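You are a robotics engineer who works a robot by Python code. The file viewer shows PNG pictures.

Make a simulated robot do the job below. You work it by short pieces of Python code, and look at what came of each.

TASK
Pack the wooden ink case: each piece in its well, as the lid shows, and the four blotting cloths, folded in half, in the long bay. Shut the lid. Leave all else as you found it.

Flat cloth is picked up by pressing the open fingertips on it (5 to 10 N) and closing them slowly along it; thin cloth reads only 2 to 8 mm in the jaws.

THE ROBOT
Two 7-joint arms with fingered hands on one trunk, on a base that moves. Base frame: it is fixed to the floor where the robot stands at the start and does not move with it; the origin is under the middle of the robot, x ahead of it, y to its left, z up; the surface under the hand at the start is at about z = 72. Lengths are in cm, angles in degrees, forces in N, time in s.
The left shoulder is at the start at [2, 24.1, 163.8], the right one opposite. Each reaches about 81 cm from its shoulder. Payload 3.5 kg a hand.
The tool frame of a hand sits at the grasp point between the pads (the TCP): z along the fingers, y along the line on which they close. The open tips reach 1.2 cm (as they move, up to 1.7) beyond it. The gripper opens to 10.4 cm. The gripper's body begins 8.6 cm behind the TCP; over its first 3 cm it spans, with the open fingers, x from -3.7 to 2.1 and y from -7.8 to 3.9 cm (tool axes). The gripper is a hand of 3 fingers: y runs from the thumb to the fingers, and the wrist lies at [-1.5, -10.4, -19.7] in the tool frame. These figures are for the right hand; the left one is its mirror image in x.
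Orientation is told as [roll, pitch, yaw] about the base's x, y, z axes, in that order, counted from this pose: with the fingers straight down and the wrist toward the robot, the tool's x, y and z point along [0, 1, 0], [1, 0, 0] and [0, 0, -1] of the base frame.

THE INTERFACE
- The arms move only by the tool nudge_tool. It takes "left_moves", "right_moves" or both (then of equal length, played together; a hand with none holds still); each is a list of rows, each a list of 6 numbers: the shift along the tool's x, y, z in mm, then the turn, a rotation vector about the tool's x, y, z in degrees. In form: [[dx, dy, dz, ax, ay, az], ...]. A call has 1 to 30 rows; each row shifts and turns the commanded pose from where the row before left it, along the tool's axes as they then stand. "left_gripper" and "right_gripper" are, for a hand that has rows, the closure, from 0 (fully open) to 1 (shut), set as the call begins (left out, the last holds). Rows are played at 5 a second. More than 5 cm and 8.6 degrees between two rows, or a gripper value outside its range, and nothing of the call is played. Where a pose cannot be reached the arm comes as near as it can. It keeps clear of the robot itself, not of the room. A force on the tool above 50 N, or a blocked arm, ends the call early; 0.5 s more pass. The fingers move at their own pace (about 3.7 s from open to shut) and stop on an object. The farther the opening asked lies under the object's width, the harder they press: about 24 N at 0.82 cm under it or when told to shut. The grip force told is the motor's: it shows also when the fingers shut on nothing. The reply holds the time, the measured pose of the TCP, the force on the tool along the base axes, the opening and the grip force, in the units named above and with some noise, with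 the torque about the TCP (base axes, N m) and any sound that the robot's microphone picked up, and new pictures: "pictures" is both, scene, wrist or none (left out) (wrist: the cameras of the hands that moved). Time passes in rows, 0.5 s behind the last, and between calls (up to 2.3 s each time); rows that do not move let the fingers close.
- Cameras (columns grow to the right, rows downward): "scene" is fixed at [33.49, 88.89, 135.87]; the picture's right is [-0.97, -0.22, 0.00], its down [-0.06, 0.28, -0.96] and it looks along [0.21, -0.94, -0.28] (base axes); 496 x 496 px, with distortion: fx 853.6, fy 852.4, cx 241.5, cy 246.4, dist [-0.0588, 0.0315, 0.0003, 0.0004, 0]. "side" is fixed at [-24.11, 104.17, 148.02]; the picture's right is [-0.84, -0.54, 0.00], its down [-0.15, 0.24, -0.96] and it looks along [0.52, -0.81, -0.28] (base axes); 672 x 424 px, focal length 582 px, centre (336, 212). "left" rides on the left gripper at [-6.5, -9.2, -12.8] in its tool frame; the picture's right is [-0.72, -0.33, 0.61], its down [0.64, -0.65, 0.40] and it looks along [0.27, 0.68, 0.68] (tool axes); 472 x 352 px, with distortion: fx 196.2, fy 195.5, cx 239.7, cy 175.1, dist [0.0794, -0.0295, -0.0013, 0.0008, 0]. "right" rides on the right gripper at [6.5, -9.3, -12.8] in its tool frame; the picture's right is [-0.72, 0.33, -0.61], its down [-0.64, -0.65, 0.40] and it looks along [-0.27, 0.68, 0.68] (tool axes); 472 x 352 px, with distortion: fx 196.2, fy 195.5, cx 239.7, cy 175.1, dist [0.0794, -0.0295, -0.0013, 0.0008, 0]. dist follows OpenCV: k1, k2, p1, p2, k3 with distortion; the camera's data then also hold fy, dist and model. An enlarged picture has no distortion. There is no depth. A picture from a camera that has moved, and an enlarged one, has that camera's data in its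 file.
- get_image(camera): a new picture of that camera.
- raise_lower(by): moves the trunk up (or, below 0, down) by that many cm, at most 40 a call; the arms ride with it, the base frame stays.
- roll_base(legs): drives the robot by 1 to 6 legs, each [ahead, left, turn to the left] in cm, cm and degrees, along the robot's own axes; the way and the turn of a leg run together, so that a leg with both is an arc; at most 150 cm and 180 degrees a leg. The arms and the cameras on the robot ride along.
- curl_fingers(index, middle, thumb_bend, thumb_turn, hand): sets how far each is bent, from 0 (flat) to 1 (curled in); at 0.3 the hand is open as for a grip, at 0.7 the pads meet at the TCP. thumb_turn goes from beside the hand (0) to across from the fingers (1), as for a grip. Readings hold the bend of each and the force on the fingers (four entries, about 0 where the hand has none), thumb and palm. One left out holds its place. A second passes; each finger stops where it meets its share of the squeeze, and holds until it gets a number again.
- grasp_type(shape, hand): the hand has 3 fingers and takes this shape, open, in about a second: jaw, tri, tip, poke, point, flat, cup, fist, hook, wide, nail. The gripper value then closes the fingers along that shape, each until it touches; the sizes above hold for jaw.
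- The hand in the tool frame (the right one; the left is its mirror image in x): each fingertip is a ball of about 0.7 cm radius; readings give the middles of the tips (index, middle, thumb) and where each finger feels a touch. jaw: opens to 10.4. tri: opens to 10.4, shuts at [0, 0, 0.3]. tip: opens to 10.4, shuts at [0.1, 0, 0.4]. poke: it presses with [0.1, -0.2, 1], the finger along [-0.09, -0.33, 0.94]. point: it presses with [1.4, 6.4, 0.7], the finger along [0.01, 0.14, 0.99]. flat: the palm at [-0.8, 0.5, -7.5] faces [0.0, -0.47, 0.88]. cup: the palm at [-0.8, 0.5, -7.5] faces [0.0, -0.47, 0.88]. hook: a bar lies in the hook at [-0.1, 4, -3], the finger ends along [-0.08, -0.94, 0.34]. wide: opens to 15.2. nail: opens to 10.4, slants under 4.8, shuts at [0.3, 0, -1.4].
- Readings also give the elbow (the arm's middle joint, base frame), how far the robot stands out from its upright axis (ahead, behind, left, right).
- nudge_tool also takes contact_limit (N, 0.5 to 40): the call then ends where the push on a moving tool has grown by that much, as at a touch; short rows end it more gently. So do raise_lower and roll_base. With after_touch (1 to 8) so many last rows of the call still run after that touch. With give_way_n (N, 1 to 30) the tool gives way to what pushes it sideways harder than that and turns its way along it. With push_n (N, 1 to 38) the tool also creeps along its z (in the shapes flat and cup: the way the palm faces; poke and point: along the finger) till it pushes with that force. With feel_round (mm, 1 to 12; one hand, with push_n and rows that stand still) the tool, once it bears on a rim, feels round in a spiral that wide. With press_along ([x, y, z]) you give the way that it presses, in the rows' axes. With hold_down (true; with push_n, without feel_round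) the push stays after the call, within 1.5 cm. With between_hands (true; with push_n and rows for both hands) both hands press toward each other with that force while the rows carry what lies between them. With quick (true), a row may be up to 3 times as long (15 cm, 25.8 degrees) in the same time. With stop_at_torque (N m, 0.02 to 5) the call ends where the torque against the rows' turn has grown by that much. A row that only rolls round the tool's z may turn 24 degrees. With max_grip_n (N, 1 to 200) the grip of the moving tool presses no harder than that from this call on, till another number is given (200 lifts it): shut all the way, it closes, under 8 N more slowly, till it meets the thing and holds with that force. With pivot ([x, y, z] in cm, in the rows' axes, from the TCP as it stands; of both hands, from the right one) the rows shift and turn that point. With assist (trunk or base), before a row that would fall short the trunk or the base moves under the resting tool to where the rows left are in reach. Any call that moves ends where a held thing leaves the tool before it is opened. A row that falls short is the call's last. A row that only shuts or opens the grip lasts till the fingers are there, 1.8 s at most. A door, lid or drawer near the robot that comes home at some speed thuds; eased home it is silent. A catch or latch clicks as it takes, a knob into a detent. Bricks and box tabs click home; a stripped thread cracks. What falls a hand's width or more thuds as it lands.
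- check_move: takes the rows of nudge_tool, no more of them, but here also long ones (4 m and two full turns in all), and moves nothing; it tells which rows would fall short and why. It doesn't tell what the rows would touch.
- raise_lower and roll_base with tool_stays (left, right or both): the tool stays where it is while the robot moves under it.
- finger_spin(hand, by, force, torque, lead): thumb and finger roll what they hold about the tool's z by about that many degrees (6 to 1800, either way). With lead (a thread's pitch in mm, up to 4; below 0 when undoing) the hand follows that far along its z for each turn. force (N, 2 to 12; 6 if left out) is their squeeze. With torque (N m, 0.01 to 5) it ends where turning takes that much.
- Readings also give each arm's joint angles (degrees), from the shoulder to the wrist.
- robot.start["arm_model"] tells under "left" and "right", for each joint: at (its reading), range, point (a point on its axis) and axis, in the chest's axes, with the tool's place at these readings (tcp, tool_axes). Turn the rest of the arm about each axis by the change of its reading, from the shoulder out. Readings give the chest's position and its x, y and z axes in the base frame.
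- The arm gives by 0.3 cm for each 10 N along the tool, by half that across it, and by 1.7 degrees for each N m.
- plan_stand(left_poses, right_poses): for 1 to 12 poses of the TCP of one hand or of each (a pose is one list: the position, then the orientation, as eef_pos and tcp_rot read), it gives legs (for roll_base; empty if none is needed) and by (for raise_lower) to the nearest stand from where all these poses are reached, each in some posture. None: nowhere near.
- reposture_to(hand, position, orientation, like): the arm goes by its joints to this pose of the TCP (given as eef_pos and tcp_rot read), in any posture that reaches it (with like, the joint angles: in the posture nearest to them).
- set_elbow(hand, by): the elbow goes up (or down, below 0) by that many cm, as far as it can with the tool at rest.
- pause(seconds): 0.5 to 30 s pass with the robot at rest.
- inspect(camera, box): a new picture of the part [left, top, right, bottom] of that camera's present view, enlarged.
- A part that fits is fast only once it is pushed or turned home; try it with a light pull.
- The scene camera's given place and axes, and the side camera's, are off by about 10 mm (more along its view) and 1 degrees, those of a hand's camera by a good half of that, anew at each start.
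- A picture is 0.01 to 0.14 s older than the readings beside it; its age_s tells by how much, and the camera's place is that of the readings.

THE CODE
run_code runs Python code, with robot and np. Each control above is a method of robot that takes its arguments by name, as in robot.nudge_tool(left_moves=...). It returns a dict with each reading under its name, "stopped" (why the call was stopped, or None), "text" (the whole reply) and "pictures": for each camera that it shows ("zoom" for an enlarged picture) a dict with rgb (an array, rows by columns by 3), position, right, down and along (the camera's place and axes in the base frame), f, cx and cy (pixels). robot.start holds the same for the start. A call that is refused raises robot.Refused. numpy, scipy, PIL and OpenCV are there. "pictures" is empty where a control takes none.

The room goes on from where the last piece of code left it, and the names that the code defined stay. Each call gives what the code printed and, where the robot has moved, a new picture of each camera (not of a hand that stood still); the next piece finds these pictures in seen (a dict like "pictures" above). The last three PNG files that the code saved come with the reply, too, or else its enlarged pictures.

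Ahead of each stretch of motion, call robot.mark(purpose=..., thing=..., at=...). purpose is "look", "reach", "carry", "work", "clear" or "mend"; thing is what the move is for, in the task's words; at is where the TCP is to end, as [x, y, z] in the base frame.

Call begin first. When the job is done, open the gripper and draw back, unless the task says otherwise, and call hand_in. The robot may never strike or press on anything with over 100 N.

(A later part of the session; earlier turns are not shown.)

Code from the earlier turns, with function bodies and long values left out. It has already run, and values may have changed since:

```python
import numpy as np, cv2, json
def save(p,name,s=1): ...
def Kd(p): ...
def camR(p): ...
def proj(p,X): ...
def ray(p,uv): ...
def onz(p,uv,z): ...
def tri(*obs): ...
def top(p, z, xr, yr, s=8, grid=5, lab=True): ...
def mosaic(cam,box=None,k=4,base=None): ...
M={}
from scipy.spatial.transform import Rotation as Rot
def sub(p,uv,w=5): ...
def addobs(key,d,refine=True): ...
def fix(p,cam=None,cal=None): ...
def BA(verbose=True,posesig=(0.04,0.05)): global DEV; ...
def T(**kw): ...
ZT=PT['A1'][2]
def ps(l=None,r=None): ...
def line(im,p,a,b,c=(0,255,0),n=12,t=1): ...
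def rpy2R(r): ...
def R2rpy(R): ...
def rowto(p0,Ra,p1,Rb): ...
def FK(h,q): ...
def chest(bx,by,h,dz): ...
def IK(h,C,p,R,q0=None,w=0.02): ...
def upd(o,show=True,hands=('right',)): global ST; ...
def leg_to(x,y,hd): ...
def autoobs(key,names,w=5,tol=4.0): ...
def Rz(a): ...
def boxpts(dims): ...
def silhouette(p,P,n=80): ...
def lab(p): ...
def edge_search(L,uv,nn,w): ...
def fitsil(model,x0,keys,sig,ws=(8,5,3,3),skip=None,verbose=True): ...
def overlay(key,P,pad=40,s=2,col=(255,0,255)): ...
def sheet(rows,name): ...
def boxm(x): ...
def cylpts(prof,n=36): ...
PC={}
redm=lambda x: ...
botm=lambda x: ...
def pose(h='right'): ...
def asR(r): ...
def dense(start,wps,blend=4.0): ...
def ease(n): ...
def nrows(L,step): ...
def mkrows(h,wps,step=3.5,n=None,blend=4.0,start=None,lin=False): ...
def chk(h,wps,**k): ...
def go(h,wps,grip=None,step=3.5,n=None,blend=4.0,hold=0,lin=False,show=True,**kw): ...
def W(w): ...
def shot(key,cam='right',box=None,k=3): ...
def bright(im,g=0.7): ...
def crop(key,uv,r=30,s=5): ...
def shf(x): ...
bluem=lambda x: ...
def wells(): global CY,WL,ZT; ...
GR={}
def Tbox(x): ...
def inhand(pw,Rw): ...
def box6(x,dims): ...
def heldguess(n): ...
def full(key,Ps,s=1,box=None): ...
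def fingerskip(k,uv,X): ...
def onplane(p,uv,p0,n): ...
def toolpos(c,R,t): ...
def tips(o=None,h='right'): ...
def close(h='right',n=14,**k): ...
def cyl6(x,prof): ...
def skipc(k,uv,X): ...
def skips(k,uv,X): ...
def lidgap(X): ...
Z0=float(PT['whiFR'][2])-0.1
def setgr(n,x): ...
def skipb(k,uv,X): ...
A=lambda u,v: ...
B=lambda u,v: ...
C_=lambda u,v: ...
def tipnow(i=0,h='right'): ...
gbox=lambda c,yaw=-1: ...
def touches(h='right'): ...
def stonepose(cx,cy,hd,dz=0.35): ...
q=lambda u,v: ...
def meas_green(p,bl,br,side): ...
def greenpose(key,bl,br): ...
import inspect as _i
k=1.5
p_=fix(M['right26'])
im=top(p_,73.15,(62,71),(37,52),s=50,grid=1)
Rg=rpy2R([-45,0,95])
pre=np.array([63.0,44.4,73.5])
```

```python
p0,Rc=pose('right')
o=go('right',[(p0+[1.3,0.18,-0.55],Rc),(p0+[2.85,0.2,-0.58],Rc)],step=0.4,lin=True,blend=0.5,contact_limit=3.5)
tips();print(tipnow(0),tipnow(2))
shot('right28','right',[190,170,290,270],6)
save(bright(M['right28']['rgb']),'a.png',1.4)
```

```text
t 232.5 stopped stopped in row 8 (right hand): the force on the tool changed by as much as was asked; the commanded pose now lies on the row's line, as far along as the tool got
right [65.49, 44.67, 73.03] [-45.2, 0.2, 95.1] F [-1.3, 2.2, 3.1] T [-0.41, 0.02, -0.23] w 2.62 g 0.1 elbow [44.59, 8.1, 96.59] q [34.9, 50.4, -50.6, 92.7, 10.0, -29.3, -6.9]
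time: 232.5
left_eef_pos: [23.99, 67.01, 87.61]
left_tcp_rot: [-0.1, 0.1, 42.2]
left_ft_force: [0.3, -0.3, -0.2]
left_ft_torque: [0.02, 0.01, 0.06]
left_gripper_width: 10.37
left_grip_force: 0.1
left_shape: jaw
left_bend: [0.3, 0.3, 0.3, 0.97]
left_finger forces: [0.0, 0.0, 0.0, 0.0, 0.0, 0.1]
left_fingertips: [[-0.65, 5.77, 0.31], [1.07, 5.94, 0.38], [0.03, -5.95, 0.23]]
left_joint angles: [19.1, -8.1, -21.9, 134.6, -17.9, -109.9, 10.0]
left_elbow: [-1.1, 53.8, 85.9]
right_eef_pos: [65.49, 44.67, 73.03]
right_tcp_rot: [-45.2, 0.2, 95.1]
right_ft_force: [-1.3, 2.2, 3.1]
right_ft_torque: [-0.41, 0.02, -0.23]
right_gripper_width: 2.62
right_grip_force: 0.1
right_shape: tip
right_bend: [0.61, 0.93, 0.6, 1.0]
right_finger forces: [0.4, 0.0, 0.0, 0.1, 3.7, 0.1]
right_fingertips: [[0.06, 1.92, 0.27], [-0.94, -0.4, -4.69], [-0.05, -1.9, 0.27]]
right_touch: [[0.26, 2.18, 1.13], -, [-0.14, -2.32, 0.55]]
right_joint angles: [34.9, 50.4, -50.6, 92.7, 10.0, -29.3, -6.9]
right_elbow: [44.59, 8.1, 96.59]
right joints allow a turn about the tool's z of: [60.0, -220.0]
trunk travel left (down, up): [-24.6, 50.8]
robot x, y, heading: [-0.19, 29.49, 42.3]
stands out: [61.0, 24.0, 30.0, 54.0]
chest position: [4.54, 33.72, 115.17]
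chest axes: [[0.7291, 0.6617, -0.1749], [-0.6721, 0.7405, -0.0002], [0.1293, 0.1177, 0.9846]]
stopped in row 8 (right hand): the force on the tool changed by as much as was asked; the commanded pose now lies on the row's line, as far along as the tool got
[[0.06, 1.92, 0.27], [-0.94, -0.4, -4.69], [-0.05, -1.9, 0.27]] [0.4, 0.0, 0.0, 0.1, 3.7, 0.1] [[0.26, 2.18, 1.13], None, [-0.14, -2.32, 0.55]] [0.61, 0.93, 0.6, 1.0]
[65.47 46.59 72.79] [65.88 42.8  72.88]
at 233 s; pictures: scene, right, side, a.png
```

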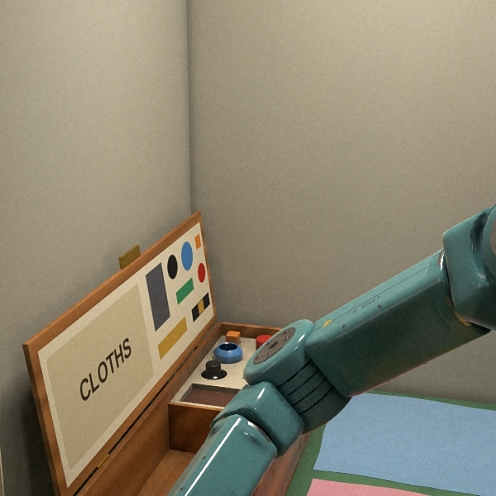

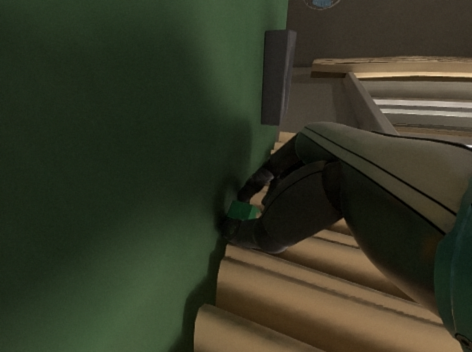

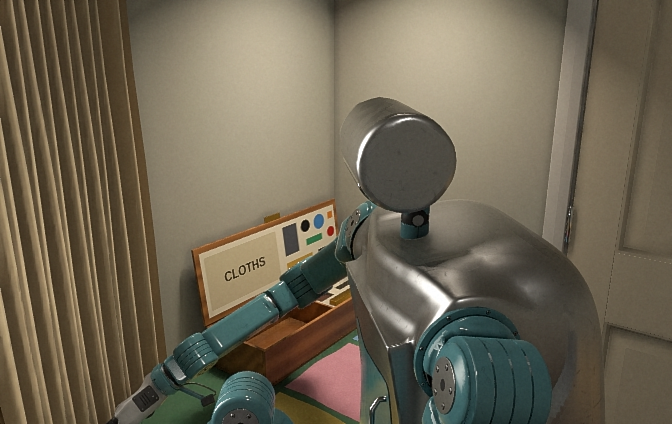

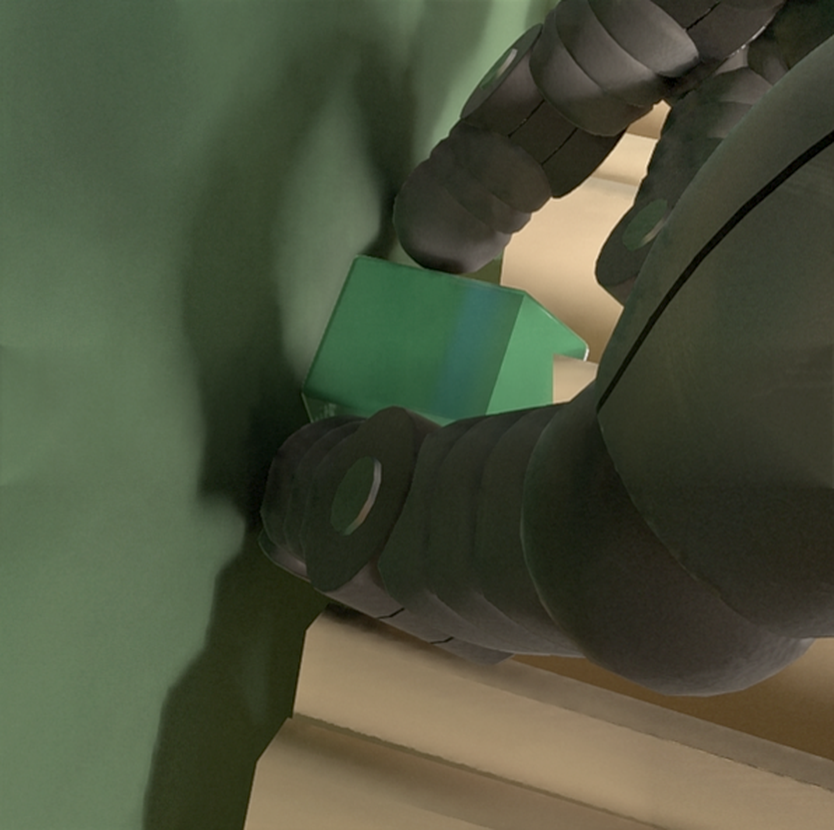

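```python
p0,Rc=pose('right')
o=go('right',[(p0+[0.0,0.12,0.06],Rc),(p0+[0.45,0.15,0.04],Rc)],grip=W(1.85),n=5,lin=True,blend=0.05,contact_limit=4.5,show=False)
upd(o);tips();print(tipnow(0),tipnow(2))
tp,tR=pose('right');print([None if t is None else (tp+tR@np.array(t)).round(2) for t in (o.get('right_touch') or [])])
shot('right29','right',[190,170,290,270],6)
save(bright(M['right29']['rgb']),'a.png',1.4)
```

```text
t 233.8 stopped stopped in row 4 (right hand): the force on the tool changed by as much as was asked; the commanded pose now lies on the row's line, as far along as the tool got
right [65.61, 44.49, 73.11] [-45.2, 0.3, 94.9] F [-0.9, -1.1, 3.3] T [-0.31, -0.02, -0.23] w 2.07 g 18.8 elbow [44.6, 8.0, 96.6] q [34.9, 50.6, -50.5, 92.8, 10.1, -29.5, -6.9]
[[0.2, 1.17, 0.22], [-0.78, -0.38, -5.51], [0.08, -1.51, 0.32]] [15.4, 0.0, 0.0, 0.1, 15.1, 0.1] [[0.23, 0.89, 0.33], None, [0.04, -1.07, 0.24]] [0.68, 0.98, 0.63, 1.0]
[65.53 45.66 72.81] [65.91 43.   72.84]
[array([65.61, 45.38, 72.71]), None, array([65.84, 43.44, 72.92])]
at 234 s; pictures: scene, right, side, a.png
```

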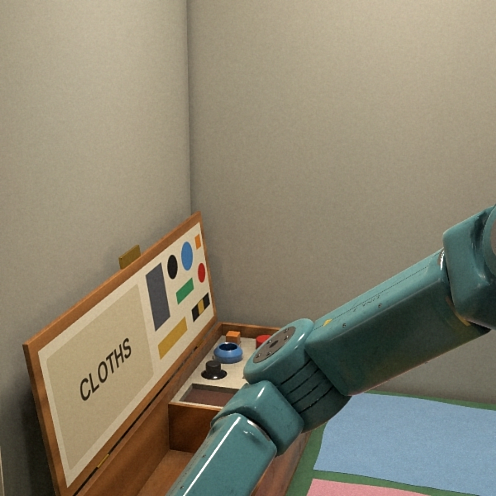

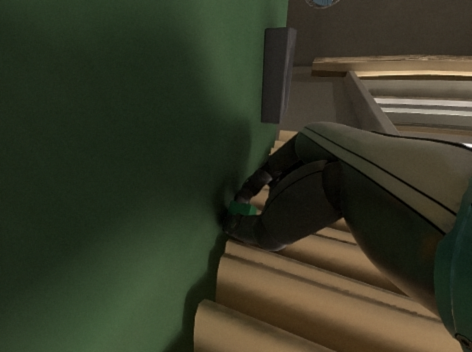

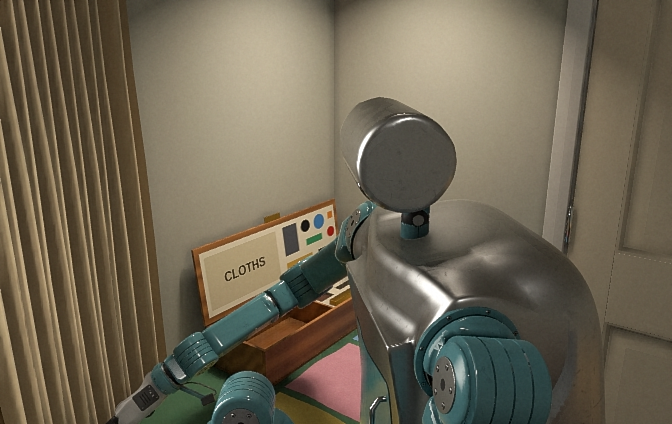

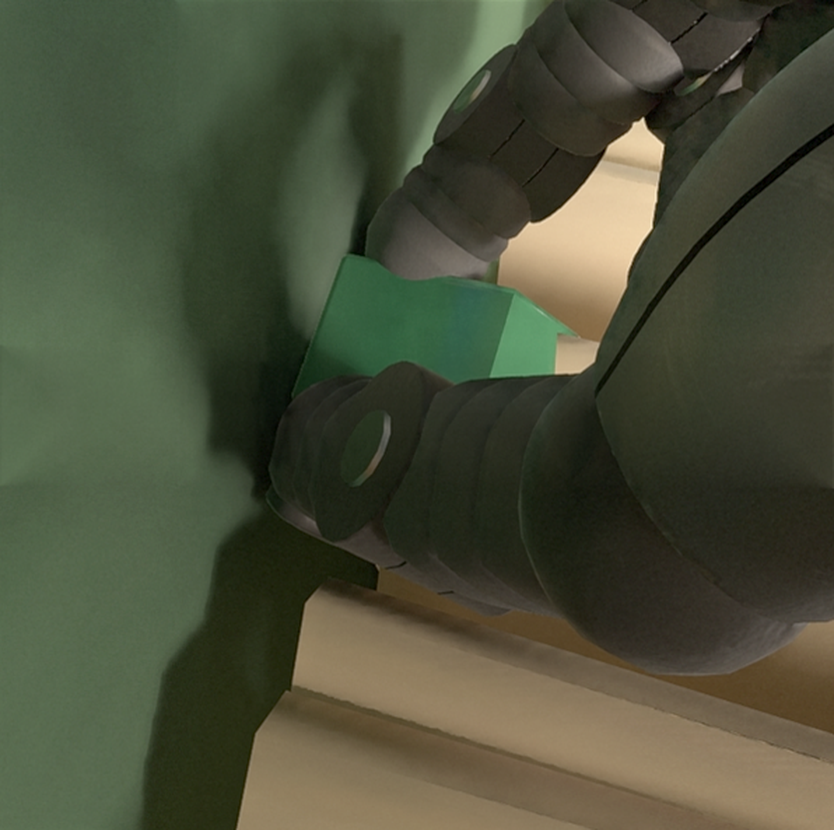

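```python
p0,Rc=pose('right')
tgt=p0+[-8.3,-0.6,0.08]
robot.mark(purpose='work',thing='green brush rest',at=[float(v) for v in tgt])
o=go('right',[(p0+[-1.0,-0.1,0.06],Rc),(tgt,Rc)],n=14,blend=0.3)
tips();print(tipnow(0),tipnow(2))
shot('right30','right',[170,150,310,290],4)
save(bright(M['right30']['rgb']),'a.png',1.4)
```

```text
t 236.9 stopped None
right [57.26, 44.09, 73.17] [-45.1, 0.3, 95.0] F [-0.2, 1.9, 0.6] T [-0.32, 0.01, -0.16] w 1.46 g 0.2 elbow [41.6, 5.6, 94.6] q [22.7, 49.5, -45.8, 108.8, -2.9, -40.7, 0.0]
[[0.02, 1.52, 0.41], [-0.94, -0.41, -4.95], [0.0, -1.61, 0.3]] [0.6, 0.0, 0.1, 0.0, 0.5, 0.0] [[-0.02, 1.03, 0.47], None, [-0.12, -0.7, 0.37]] [0.62, 0.94, 0.64, 1.0]
[57.4  45.63 72.86] [57.61 42.5  72.97]
at 237 s; pictures: scene, right, side, a.png
```

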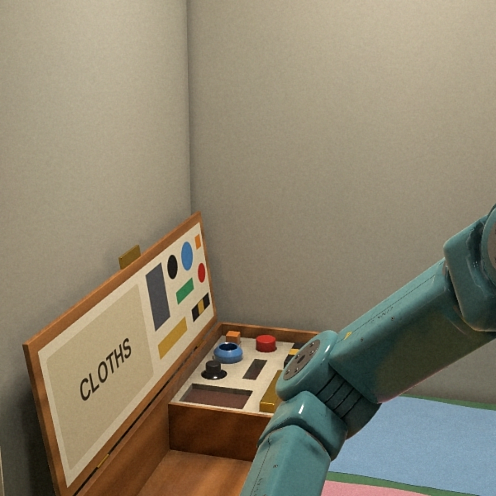

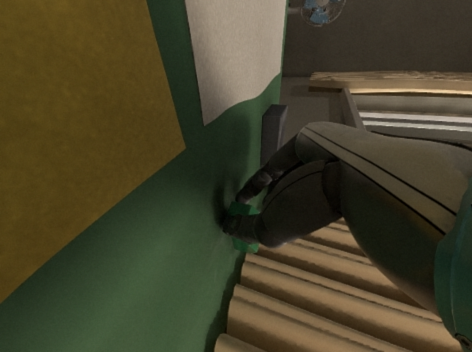

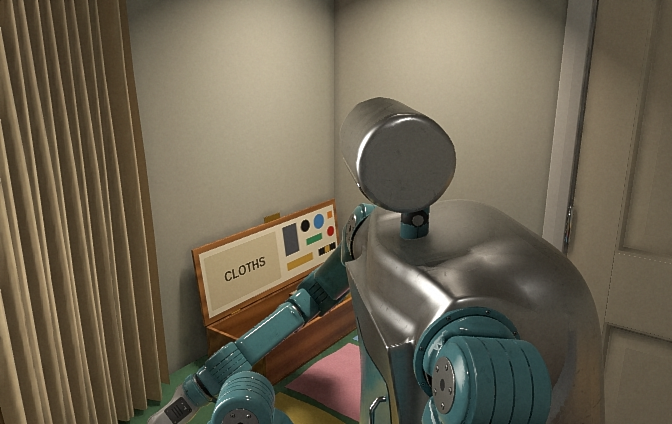

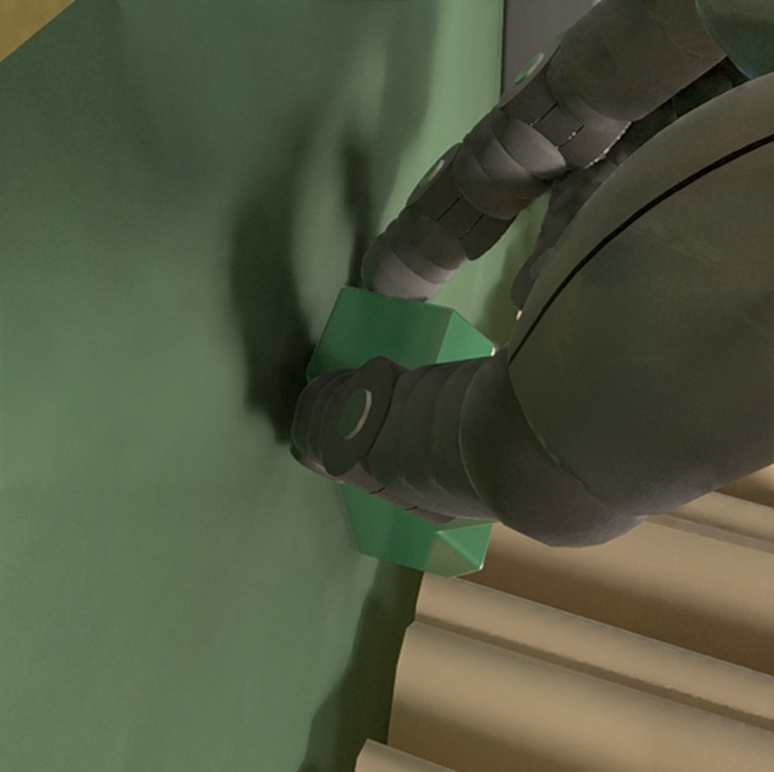

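```python
k=1.4;p_=fix(M['right30'])
for nm,uv in [('BL',(344,287)),('BRnear?',(308,375)),('FR',(360,551))]:
    print(nm,onz(p_,sub(M['right30'],(uv[0]/k,uv[1]/k),3),Z0+.05).round(2))
for nm,uv in [('TL',(450,306)),('FRtop',(450,577))]:
    print(nm,onz(p_,sub(M['right30'],(uv[0]/k,uv[1]/k),3),Z0+2.0).round(2))
print(p_['position'])
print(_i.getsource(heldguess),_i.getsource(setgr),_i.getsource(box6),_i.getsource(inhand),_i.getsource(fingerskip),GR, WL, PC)
```

```text
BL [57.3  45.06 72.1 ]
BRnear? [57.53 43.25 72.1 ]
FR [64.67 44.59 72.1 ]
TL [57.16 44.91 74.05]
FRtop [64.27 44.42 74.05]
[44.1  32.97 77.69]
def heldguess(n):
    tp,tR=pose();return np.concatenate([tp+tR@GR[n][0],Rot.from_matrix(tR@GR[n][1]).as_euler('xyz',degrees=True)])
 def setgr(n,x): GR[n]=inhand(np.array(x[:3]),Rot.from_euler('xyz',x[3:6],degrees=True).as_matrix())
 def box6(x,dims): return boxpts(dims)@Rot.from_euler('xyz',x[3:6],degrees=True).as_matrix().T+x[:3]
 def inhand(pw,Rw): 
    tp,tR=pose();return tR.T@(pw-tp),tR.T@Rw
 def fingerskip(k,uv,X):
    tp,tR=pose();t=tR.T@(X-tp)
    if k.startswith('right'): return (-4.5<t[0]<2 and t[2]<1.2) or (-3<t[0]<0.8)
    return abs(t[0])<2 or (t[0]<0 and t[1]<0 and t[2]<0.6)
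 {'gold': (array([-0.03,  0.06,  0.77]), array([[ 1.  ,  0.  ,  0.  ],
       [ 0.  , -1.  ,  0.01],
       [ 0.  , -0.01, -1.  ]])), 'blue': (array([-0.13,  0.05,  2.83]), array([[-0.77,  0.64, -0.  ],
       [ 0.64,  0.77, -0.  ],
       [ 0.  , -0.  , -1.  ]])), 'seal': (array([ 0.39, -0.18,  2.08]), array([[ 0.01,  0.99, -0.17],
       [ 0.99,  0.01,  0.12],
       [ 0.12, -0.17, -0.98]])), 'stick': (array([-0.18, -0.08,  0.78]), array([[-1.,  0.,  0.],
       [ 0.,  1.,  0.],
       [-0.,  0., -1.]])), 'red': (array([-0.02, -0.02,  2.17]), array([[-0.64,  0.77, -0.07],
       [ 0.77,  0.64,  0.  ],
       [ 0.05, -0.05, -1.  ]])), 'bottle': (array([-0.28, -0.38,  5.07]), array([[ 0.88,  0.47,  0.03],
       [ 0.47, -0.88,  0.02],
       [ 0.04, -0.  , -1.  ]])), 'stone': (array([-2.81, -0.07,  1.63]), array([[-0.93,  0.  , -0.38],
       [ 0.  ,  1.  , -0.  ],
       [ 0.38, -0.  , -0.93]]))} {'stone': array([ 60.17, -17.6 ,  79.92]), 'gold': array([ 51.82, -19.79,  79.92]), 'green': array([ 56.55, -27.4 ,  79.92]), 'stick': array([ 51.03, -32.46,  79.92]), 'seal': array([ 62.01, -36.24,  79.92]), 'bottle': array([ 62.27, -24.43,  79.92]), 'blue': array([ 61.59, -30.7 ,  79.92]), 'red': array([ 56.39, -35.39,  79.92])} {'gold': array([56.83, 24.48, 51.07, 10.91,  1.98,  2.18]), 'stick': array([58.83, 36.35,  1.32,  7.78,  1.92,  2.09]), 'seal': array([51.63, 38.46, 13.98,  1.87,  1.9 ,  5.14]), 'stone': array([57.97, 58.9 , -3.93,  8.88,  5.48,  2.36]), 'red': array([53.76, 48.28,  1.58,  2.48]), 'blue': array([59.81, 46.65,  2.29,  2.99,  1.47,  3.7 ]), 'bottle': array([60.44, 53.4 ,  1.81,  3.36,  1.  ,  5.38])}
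at 237 s; pictures: none, as the robot has not moved
```

```python
p0,Rc=pose('right')
gc=np.array([60.83,44.74]);Rg=rpy2R([-18,0,100])
pg=toolpos([gc[0],gc[1],Z0+2.0],Rg,[-0.25,0,0.35])
hov=pg-Rg[:,2]*3.6
print(pg,hov)
chk('right',[(p0+[0,0,1.5],Rc),(hov,Rg),(pg,Rg)])
robot.mark(purpose='reach',thing='green brush rest',at=[float(v) for v in pg])
rows=[[0.]*6]*2+mkrows('right',[(p0+[0,0.0,1.8],Rc),(hov,Rg)],n=8,blend=1.0)
o=robot.nudge_tool(right_moves=rows,right_gripper=W(3.4));upd(o)
o=robot.grasp_type(shape='jaw',hand='right');upd(o);tips()
shot('right31','right',[150,150,290,290],4)
save(bright(M['right31']['rgb']),'a.png',1.4)
```

```text
[60.49 44.68 74.3 ] [59.39 44.49 77.73]
8 every row is in reach
right fingertips at the last pose, as now bent (base frame): [[60.3, 46.3, 73.9], [59.9, 44.1, 79.2], [60.8, 43.1, 74.0]]
t 240.2 stopped None
right [59.37, 44.49, 77.75] [-18.1, -0.1, 100.3] F [0.0, 0.8, 0.2] T [-0.15, -0.03, -0.04] w 3.26 g 0.0 elbow [47.69, 7.3, 101.9] q [48.3, 58.7, -55.4, 99.2, 65.4, -41.6, -30.5]
t 241.1 stopped None
right [59.38, 44.49, 77.76] [-18.1, -0.2, 100.2] F [-0.1, 0.6, 0.1] T [-0.12, -0.03, -0.03] w 9.52 g 0.0 elbow [47.69, 7.3, 101.9] q [48.3, 58.7, -55.4, 99.2, 65.3, -41.6, -30.4]
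[[0.55, 5.68, 0.31], [-1.09, 5.13, 0.53], [0.0, -5.82, 0.23]] [0.0, 0.0, 0.0, 0.0, 0.0, 0.0] None [0.31, 0.36, 0.33, 0.97]
at 245 s; pictures: scene, right, side, a.png
```

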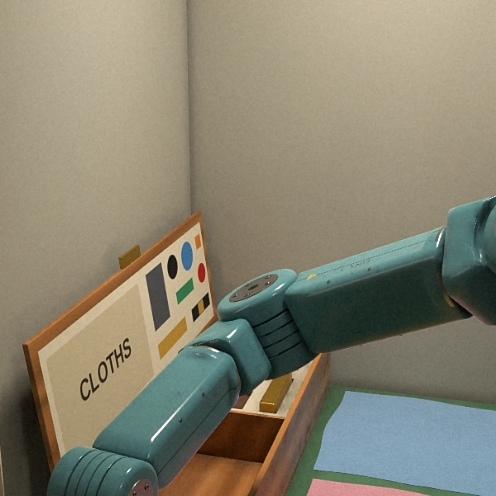

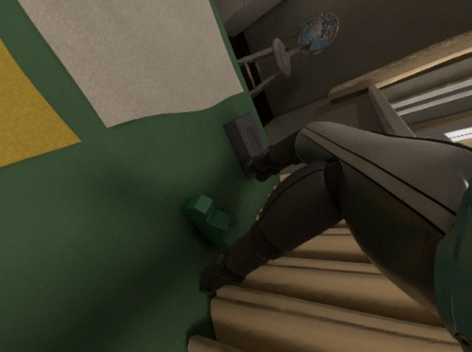

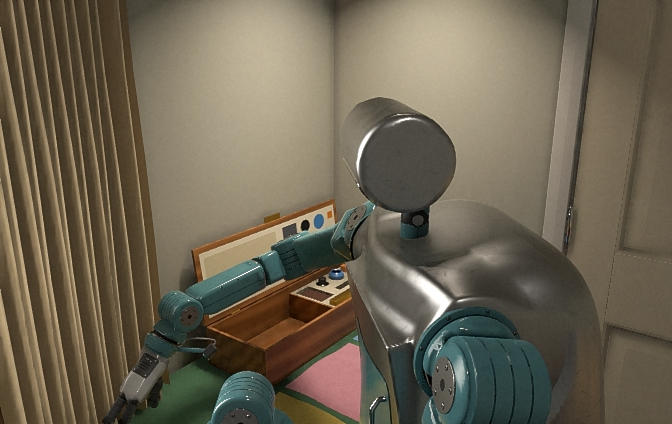

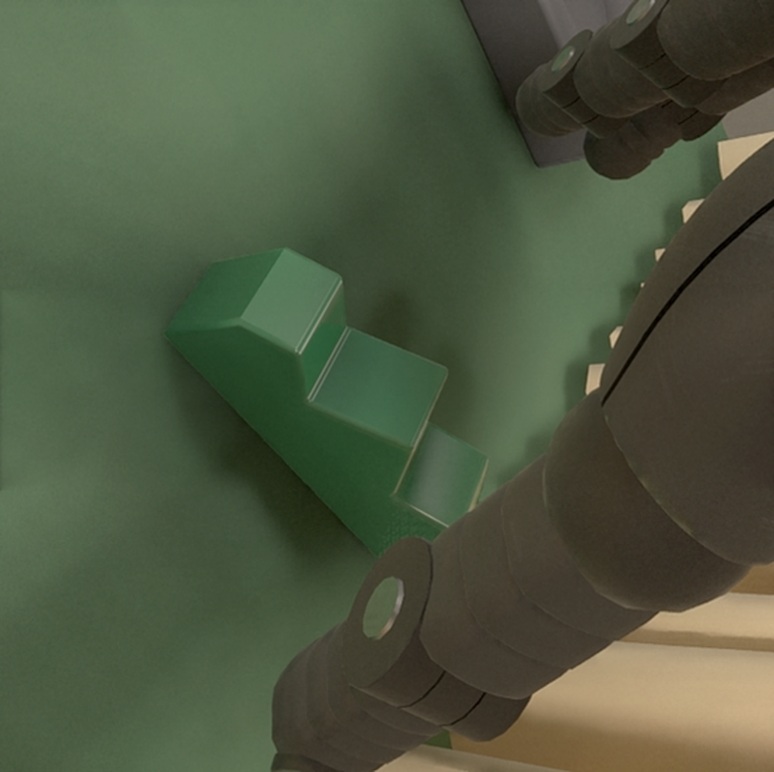

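```python
k=1.4;p_=fix(M['right31'])
BRn=onz(p_,(166/k,337/k),Z0+.05);BLn=onz(p_,(213/k,263/k),Z0+.05);E=onz(p_,(376/k,556/k),Z0+.05)
hd=np.degrees(np.arctan2(*(E-BRn)[[1,0]]));print(BRn,BLn,E,hd,np.linalg.norm(BRn-BLn))
u=Rz(hd)[:,0];v=Rz(hd)[:,1]
gc=(BRn+3.5*u+0.875*v);print(gc)
# profile on the right side plane
def onplane(p,uv,P,n): 
    r=ray(p,uv);return p['position']+r*((P-p['position'])@n)/(r@n)
for uv in [(240,322),(299,354),(308,402),(414,448),(394,495)]:
    X=onplane(p_,(uv[0]/k,uv[1]/k),BRn,v);print(((X-BRn)@u).round(2),(X[2]-Z0).round(2))
```

```text
[57.74 43.35 72.1 ] [57.39 45.05 72.1 ] [64.43 44.47 72.1 ] 9.492426842596794 1.732480849321036
[61.05 44.79 72.1 ]
-0.09 2.04
0.81 2.68
1.99 1.94
3.39 3.38
4.73 1.98
at 245 s; pictures: none, as the robot has not moved
```

```python
gc=np.array([60.95,44.77]);Rg=rpy2R([-18,0,99.5])
pg=toolpos([gc[0],gc[1],Z0+1.9],Rg,[-0.25,0,0.35])
o=go('right',[(pg,Rg)],grip=W(3.2),n=9)
o=close('right',14)
setgr('green',[gc[0],gc[1],Z0+1.0,0,0,9.5]);print(GR['green'])
# plan the carry
Rw=rpy2R([-18,0,CY]);Rw2=Rw@GR['green'][1];print(Rot.from_matrix(Rw2).as_euler('xyz',degrees=True))
pw=toolpos([WL['green'][0],WL['green'][1],ZT+1.3+1.0],Rw,GR['green'][0]);print(pw)
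p0,Rc=pose('right')
wps=[(p0+[-1.5,0,6],Rc),(np.array([55.5,33,88.5]),rpy2R([-18,0,80])),(np.array([54.5,-10,89.5]),rpy2R([-18,0,15])),(pw+[0,0,5],Rw),(pw,Rw)]
chk('right',wps)
```

```text
t 248.8 stopped None
right [60.59, 44.67, 74.18] [-18.1, 0.3, 99.7] F [-0.3, 0.8, 0.8] T [-0.23, -0.04, -0.01] w 3.13 g 0.1 elbow [47.4, 8.6, 100.4] q [47.1, 55.0, -56.6, 91.6, 66.1, -38.2, -35.3]
t 250.4 stopped None
right [60.6, 44.64, 74.17] [-18.1, 0.3, 99.7] F [-0.3, 0.8, 0.4] T [-0.2, -0.03, 0.0] w 1.36 g 14.2 elbow [47.4, 8.6, 100.4] q [47.1, 55.0, -56.6, 91.6, 66.1, -38.2, -35.3]
[[0.47, 1.36, 0.46], [-1.13, 1.3, 0.41], [0.03, -1.46, 0.34]] [8.4, 5.0, 0.1, 0.0, 13.3, 0.0] [[0.62, 0.92, 0.42], [-1.12, 0.86, 0.43], [0.01, -0.84, 0.31]] [0.65, 0.65, 0.64, 1.0]
(array([0.  , 0.08, 1.18]), array([[-0.95, -0.  , -0.31],
       [-0.  ,  1.  , -0.01],
       [ 0.31, -0.  , -0.95]]))
[  0.3    0.1  -93.77]
[ 56.5  -27.03  83.34]
27 every row is in reach
right fingertips at the last pose, as now bent (base frame): [[57.6, -26.7, 82.6], [57.4, -28.2, 83.1], [54.7, -27.0, 82.9]]
at 250 s; pictures: scene, right, side
```

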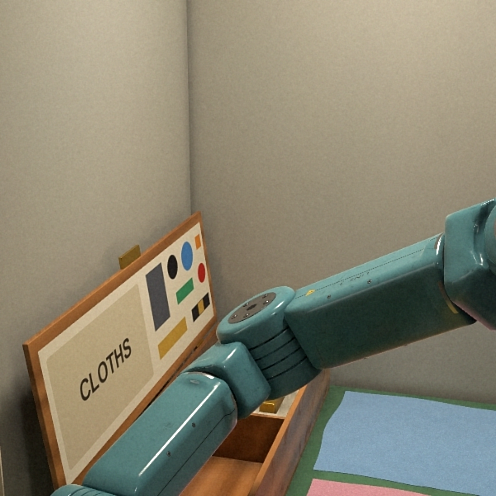

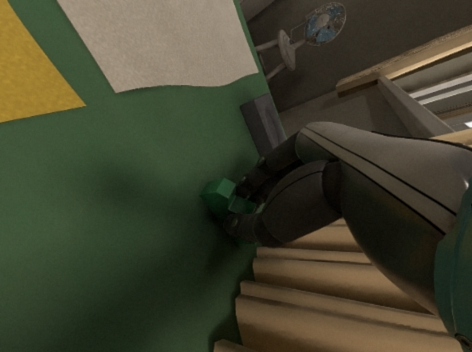

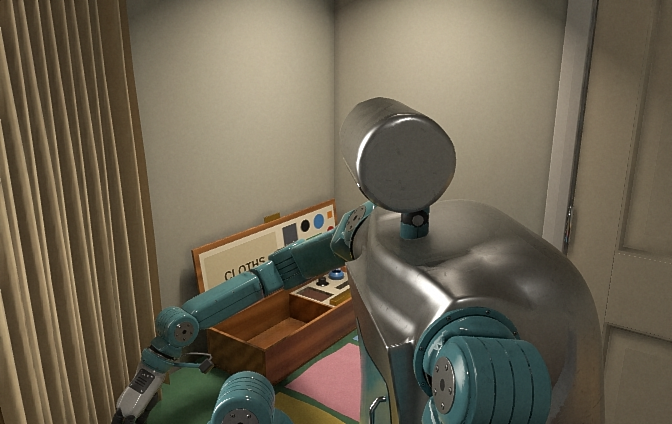

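```python
robot.mark(purpose='carry',thing='green brush rest',at=[float(pw[0]),float(pw[1]),float(pw[2]-2.5)])
o=go('right',wps)
tips()
shot('right32','right',[170,150,310,290],4);shot('scene32','scene',[200,330,310,420],5)
hg=heldguess('green');print(hg)
def gm(x): return box6(x,[7,1.75,2.0])
wellp=lambda c,d:np.array([[sx*d[0]/2,sy*d[1]/2,0] for sx in(-1,1) for sy in(-1,1)])@Rz(CY).T+c
sheet([[full('right32',[gm(hg),wellp(WL['green'],[2.07,7.25])]),full('scene32',[gm(hg),wellp(WL['green'],[2.07,7.25])])]],'a.png')
```

```text
t 256.3 stopped None
right [56.22, -26.94, 83.17] [-18.0, 0.2, -3.9] F [-0.3, 0.2, -1.9] T [-0.08, -0.17, -0.02] w 1.33 g 14.0 elbow [29.6, -11.1, 122.4] q [65.5, 125.6, -119.6, 83.0, 37.0, -0.3, 66.0]
[[0.62, 1.3, 0.36], [-1.13, 1.3, 0.41], [-0.07, -1.37, 0.28]] [7.3, 6.2, 0.0, 0.0, 13.6, 0.0] [[0.55, 0.95, 0.4], [-1.08, 0.87, 0.42], [-0.14, -0.93, 0.4]] [0.66, 0.65, 0.65, 1.0]
[ 56.27 -27.31  82.05   0.1    0.1  -94.1 ]
at 256 s; pictures: scene, right, side, a.png
```

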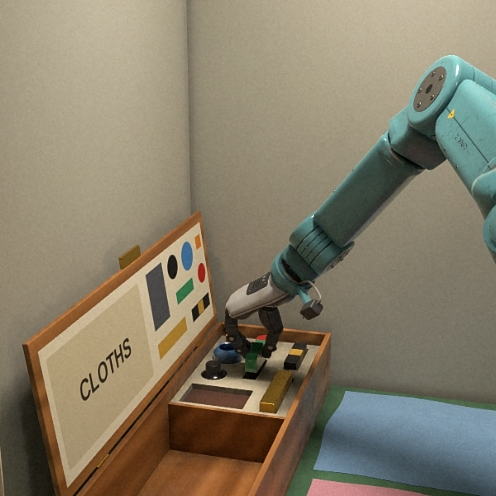

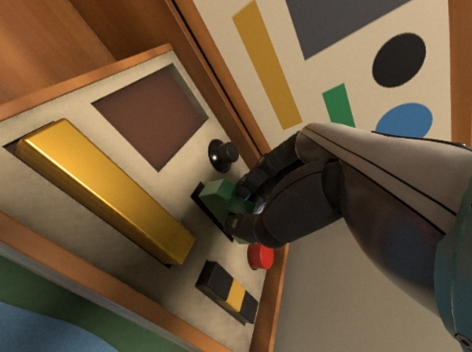

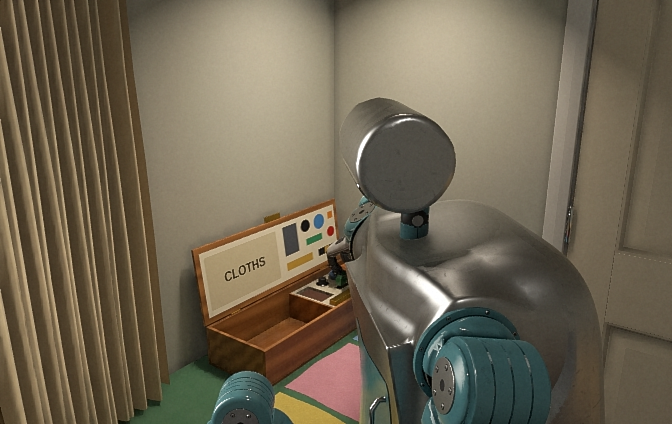

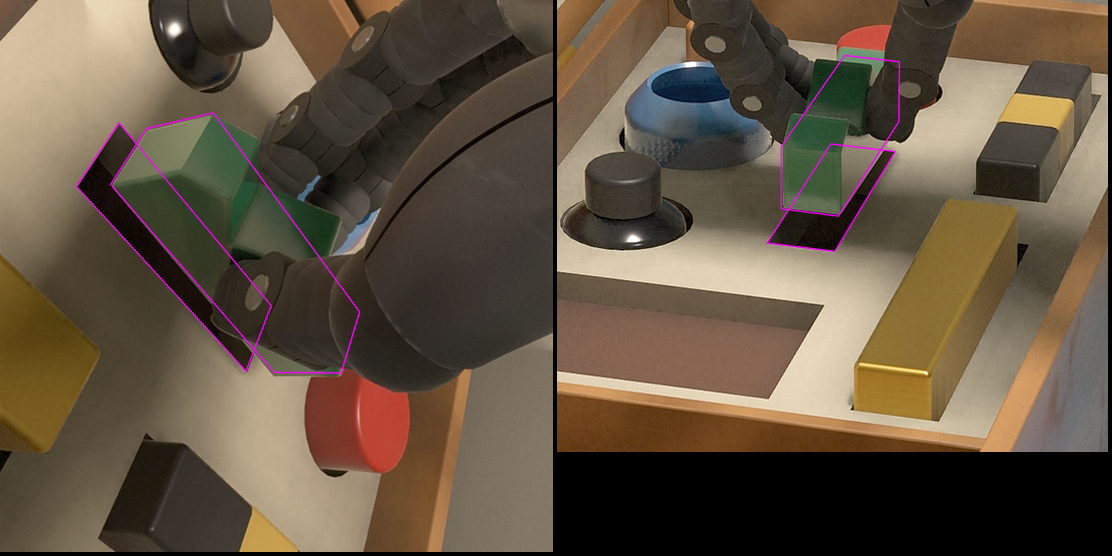

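```python
prof=[(-3.42,0),(-3.42,2.0),(-2.6,2.68),(-1.4,1.95),(0,3.38),(1.4,1.95),(2.6,2.68),(3.42,2.0),(3.42,0)]
def gpts(x,L=1.0):
    P=np.array([[s*L,t,z-1.0] for t in(-0.875,0.875) for s,z in prof])
    return P@Rot.from_euler('xyz',x[3:6],degrees=True).as_matrix().T+x[:3]
def wire(key,x,s=2,box=None,L=1.0):
    p=fix(M[key]);im=bright(p['rgb']);im=cv2.resize(im,None,fx=s,fy=s,interpolation=cv2.INTER_CUBIC)
    uv=(proj(p,gpts(x,L))+0.5)*s-0.5
    for i,q in enumerate(uv): cv2.circle(im,tuple((q*16).round().astype(int)),24,(255,0,255),-1,cv2.LINE_AA,4)
    for q in (proj(p,wellp(WL['green'],[2.07,7.25]))+0.5)*s-0.5: cv2.circle(im,tuple((q*16).round().astype(int)),24,(0,255,255),-1,cv2.LINE_AA,4)
    return im if box is None else im[box[1]*s:box[3]*s,box[0]*s:box[2]*s]
sheet([[wire('right32',hg,3,(60,90,370,390))]],'a.png');sheet([[wire('scene32',hg,4,(190,30,370,270))]],'b.png')
```

```text
at 256 s; pictures: a.png, b.png
```

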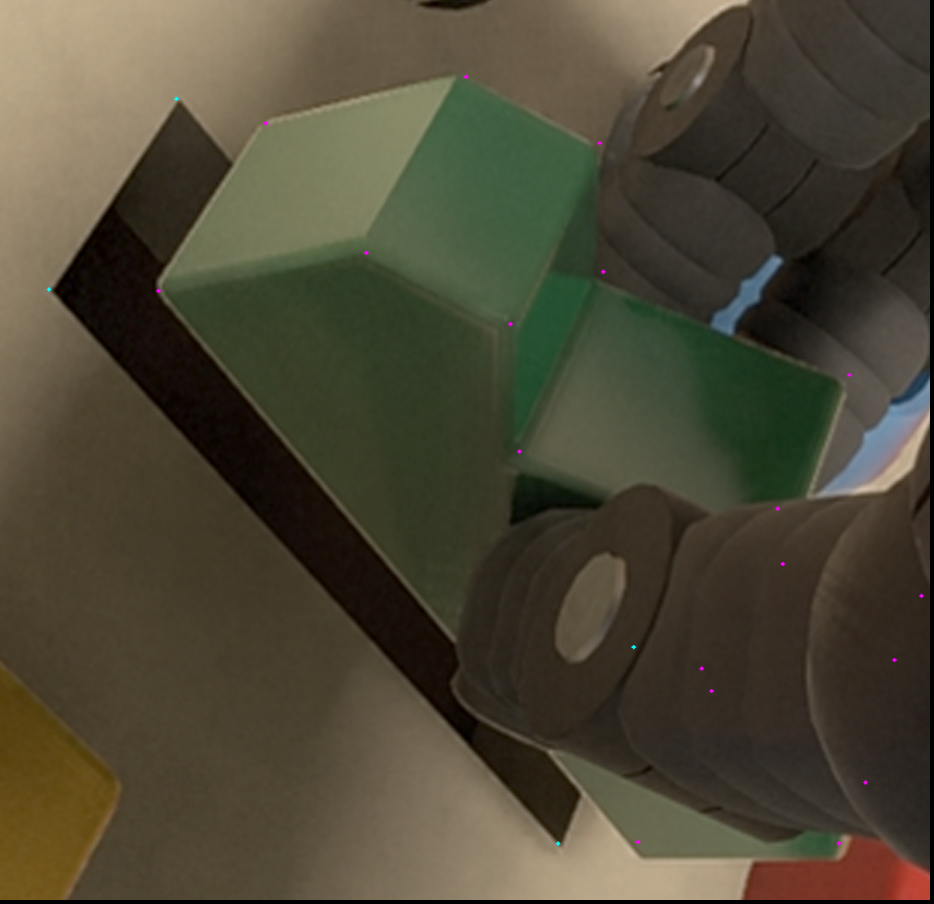

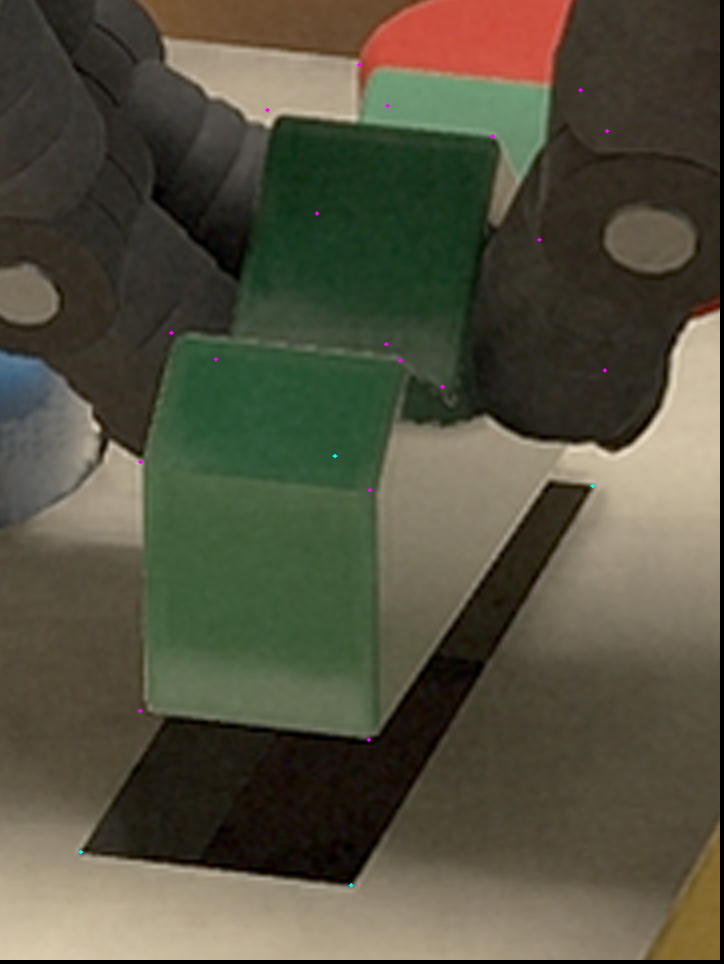

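```python
p0,Rc=pose('right')
Rn=Rz(0.5)@Rc
o=go('right',[(p0+[0.33,-0.03,-0.4],Rn),(p0+[0.33,-0.03,-2.7],Rn)],step=0.5,lin=True,blend=0.2,contact_limit=3.5,show=False);upd(o)
tips();hg=heldguess('green');print(hg,'bottom',hg[2]-1)
shot('right33','right',[170,150,310,290],4);shot('scene33','scene',[200,330,310,420],5)
sheet([[bright(M['right33']['rgb']),bright(M['scene33']['rgb'])]],'a.png')
```

```text
t 257.8 stopped stopped in row 5 (right hand): the force on the tool changed by as much as was asked; the commanded pose now lies on the row's line, as far along as the tool got
right [56.53, -27.03, 81.89] [-18.1, 0.3, -3.4] F [-0.5, -0.4, -1.8] T [-0.02, -0.2, 0.03] w 1.39 g 14.4 elbow [29.9, -11.4, 121.2] q [68.9, 124.1, -122.1, 80.9, 36.4, -0.2, 65.2]
[[0.62, 1.3, 0.36], [-1.18, 1.38, 0.42], [-0.1, -1.43, 0.22]] [7.9, 6.3, 0.0, 0.0, 13.9, 0.0] [[0.49, 0.9, 0.37], [-1.08, 0.84, 0.29], [-0.12, -0.89, 0.32]] [0.66, 0.65, 0.65, 1.0]
[ 56.58 -27.4   80.77   0.     0.   -93.6 ] bottom 79.76563557211689
at 258 s; pictures: scene, right, side, a.png
```

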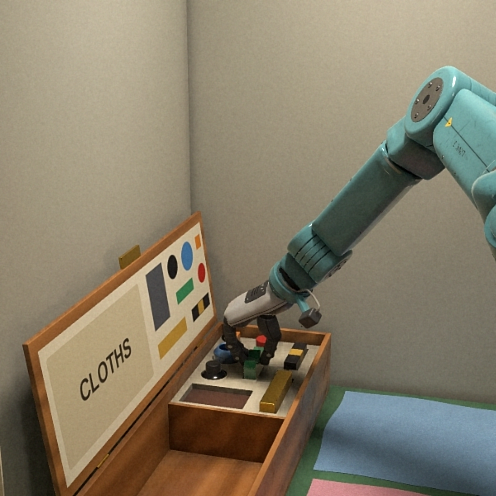

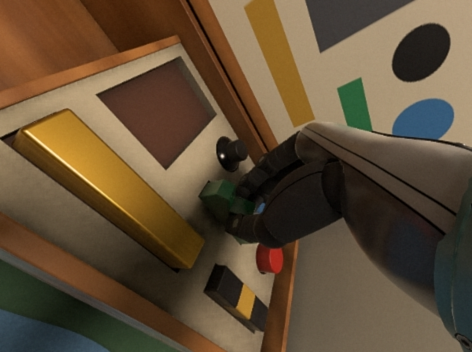

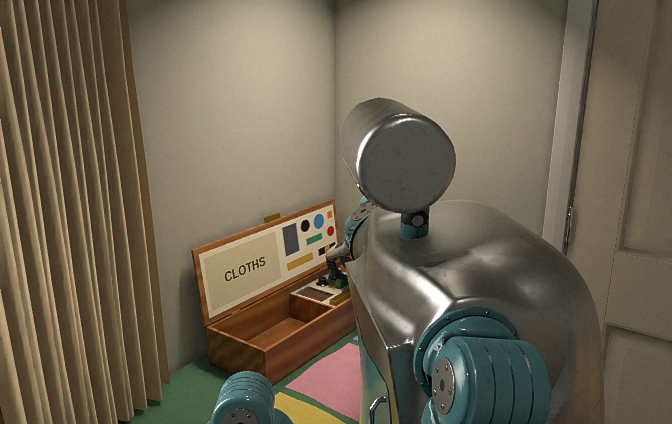

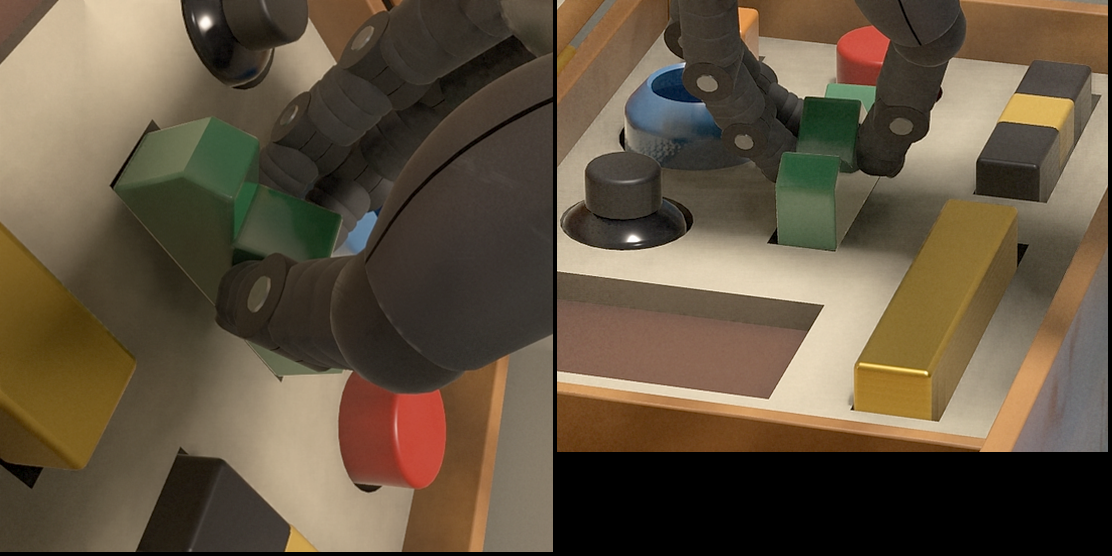

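```python
p0,Rc=pose('right')
o=go('right',[(p0+[0.14,0.0,0.05],Rc),(p0+[0.15,0.0,-1.35],Rc)],step=0.35,lin=True,blend=0.05,contact_limit=3.5,show=False);upd(o)
tips();hg=heldguess('green');print(hg,'bottom',hg[2]-1)
shot('right33','right',[170,150,310,290],4);shot('scene33','scene',[200,330,310,420],5)
sheet([[bright(M['right33']['rgb']),bright(M['scene33']['rgb'])]],'a.png')
```

```text
t 259.3 stopped stopped in row 5 (right hand): the force on the tool changed by as much as was asked; the commanded pose now lies on the row's line, as far along as the tool got
right [56.67, -26.98, 81.27] [-18.0, 0.2, -3.4] F [-0.5, 0.4, -0.6] T [-0.07, -0.17, 0.0] w 1.29 g 13.7 elbow [30.01, -11.5, 120.6] q [70.8, 123.5, -123.3, 80.2, 36.2, -0.5, 64.8]
[[0.6, 1.3, 0.32], [-1.08, 1.25, 0.47], [-0.1, -1.48, 0.25]] [9.0, 5.4, 0.0, 0.1, 13.1, 0.0] [[0.62, 0.9, 0.49], [-1.19, 0.81, 0.38], [-0.11, -1.03, 0.29]] [0.66, 0.65, 0.65, 1.0]
[ 56.72 -27.35  80.15   0.1    0.1  -93.6 ] bottom 79.14511936441133
at 259 s; pictures: scene, right, side, a.png
```

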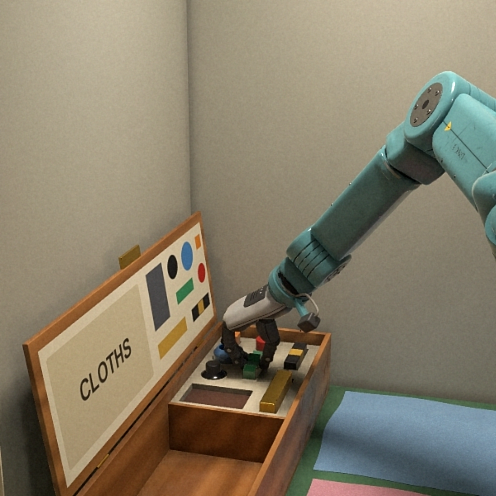

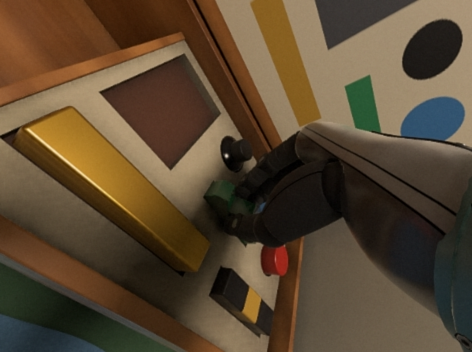

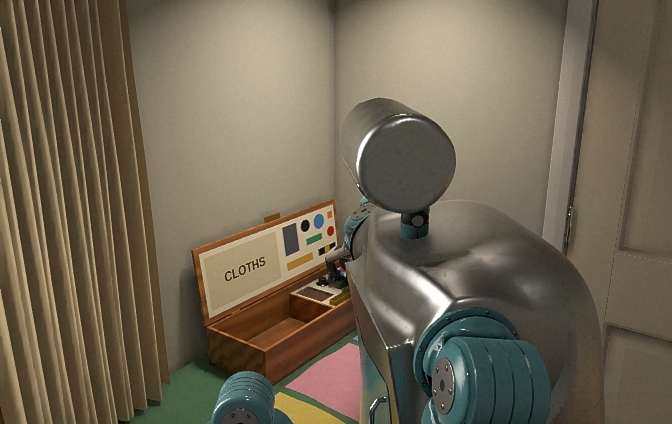

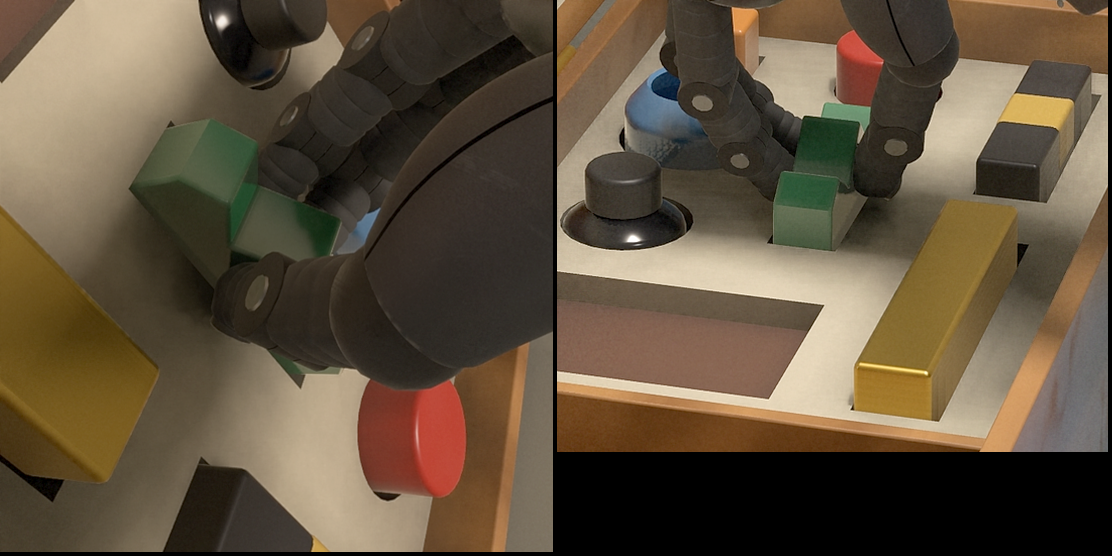

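```python
p0,Rc=pose('right')
robot.mark(purpose='clear',thing='green brush rest',at=[float(p0[0]),float(p0[1]),float(p0[2]+5)])
rows=[[0.]*6]*3+mkrows('right',[(p0+[-0.2,0.8,4.5],Rc)],n=4)
o=robot.nudge_tool(right_moves=rows,right_gripper=W(2.5));upd(o)
shot('scene34','scene',[150,320,320,430],4);shot('right34','right',[120,110,310,330],3)
sheet([[bright(M['right34']['rgb']),bright(M['scene34']['rgb'])]],'a.png')
Rs=rpy2R([-10,0,86.1]);ps=toolpos([57.97,58.9,Z0+1.55],Rs,[-0.25,0,0.35]);print(ps)
wps=[(np.array([54.5,-12,90]),rpy2R([-16,0,15])),(np.array([54.5,30,89]),rpy2R([-12,0,70])),(ps+[-1.2,-2,8],Rs),(ps-Rs[:,2]*3.6,Rs)]
chk('right',wps+[(ps,Rs)])
```

```text
t 261.9 stopped None
right [56.46, -26.17, 85.78] [-18.0, 0.2, -3.4] F [-0.7, -0.1, -1.5] T [-0.05, -0.24, 0.0] w 2.38 g 0.1 elbow [29.8, -10.3, 124.9] q [57.8, 127.7, -113.9, 86.6, 38.8, 0.5, 67.0]
[57.66 58.92 73.9 ]
29 every row is in reach
right fingertips at the last pose, as now bent (base frame): [[57.1, 60.8, 73.6], [58.8, 60.8, 73.9], [57.4, 56.8, 73.8]]
at 262 s; pictures: scene, right, side, a.png
```

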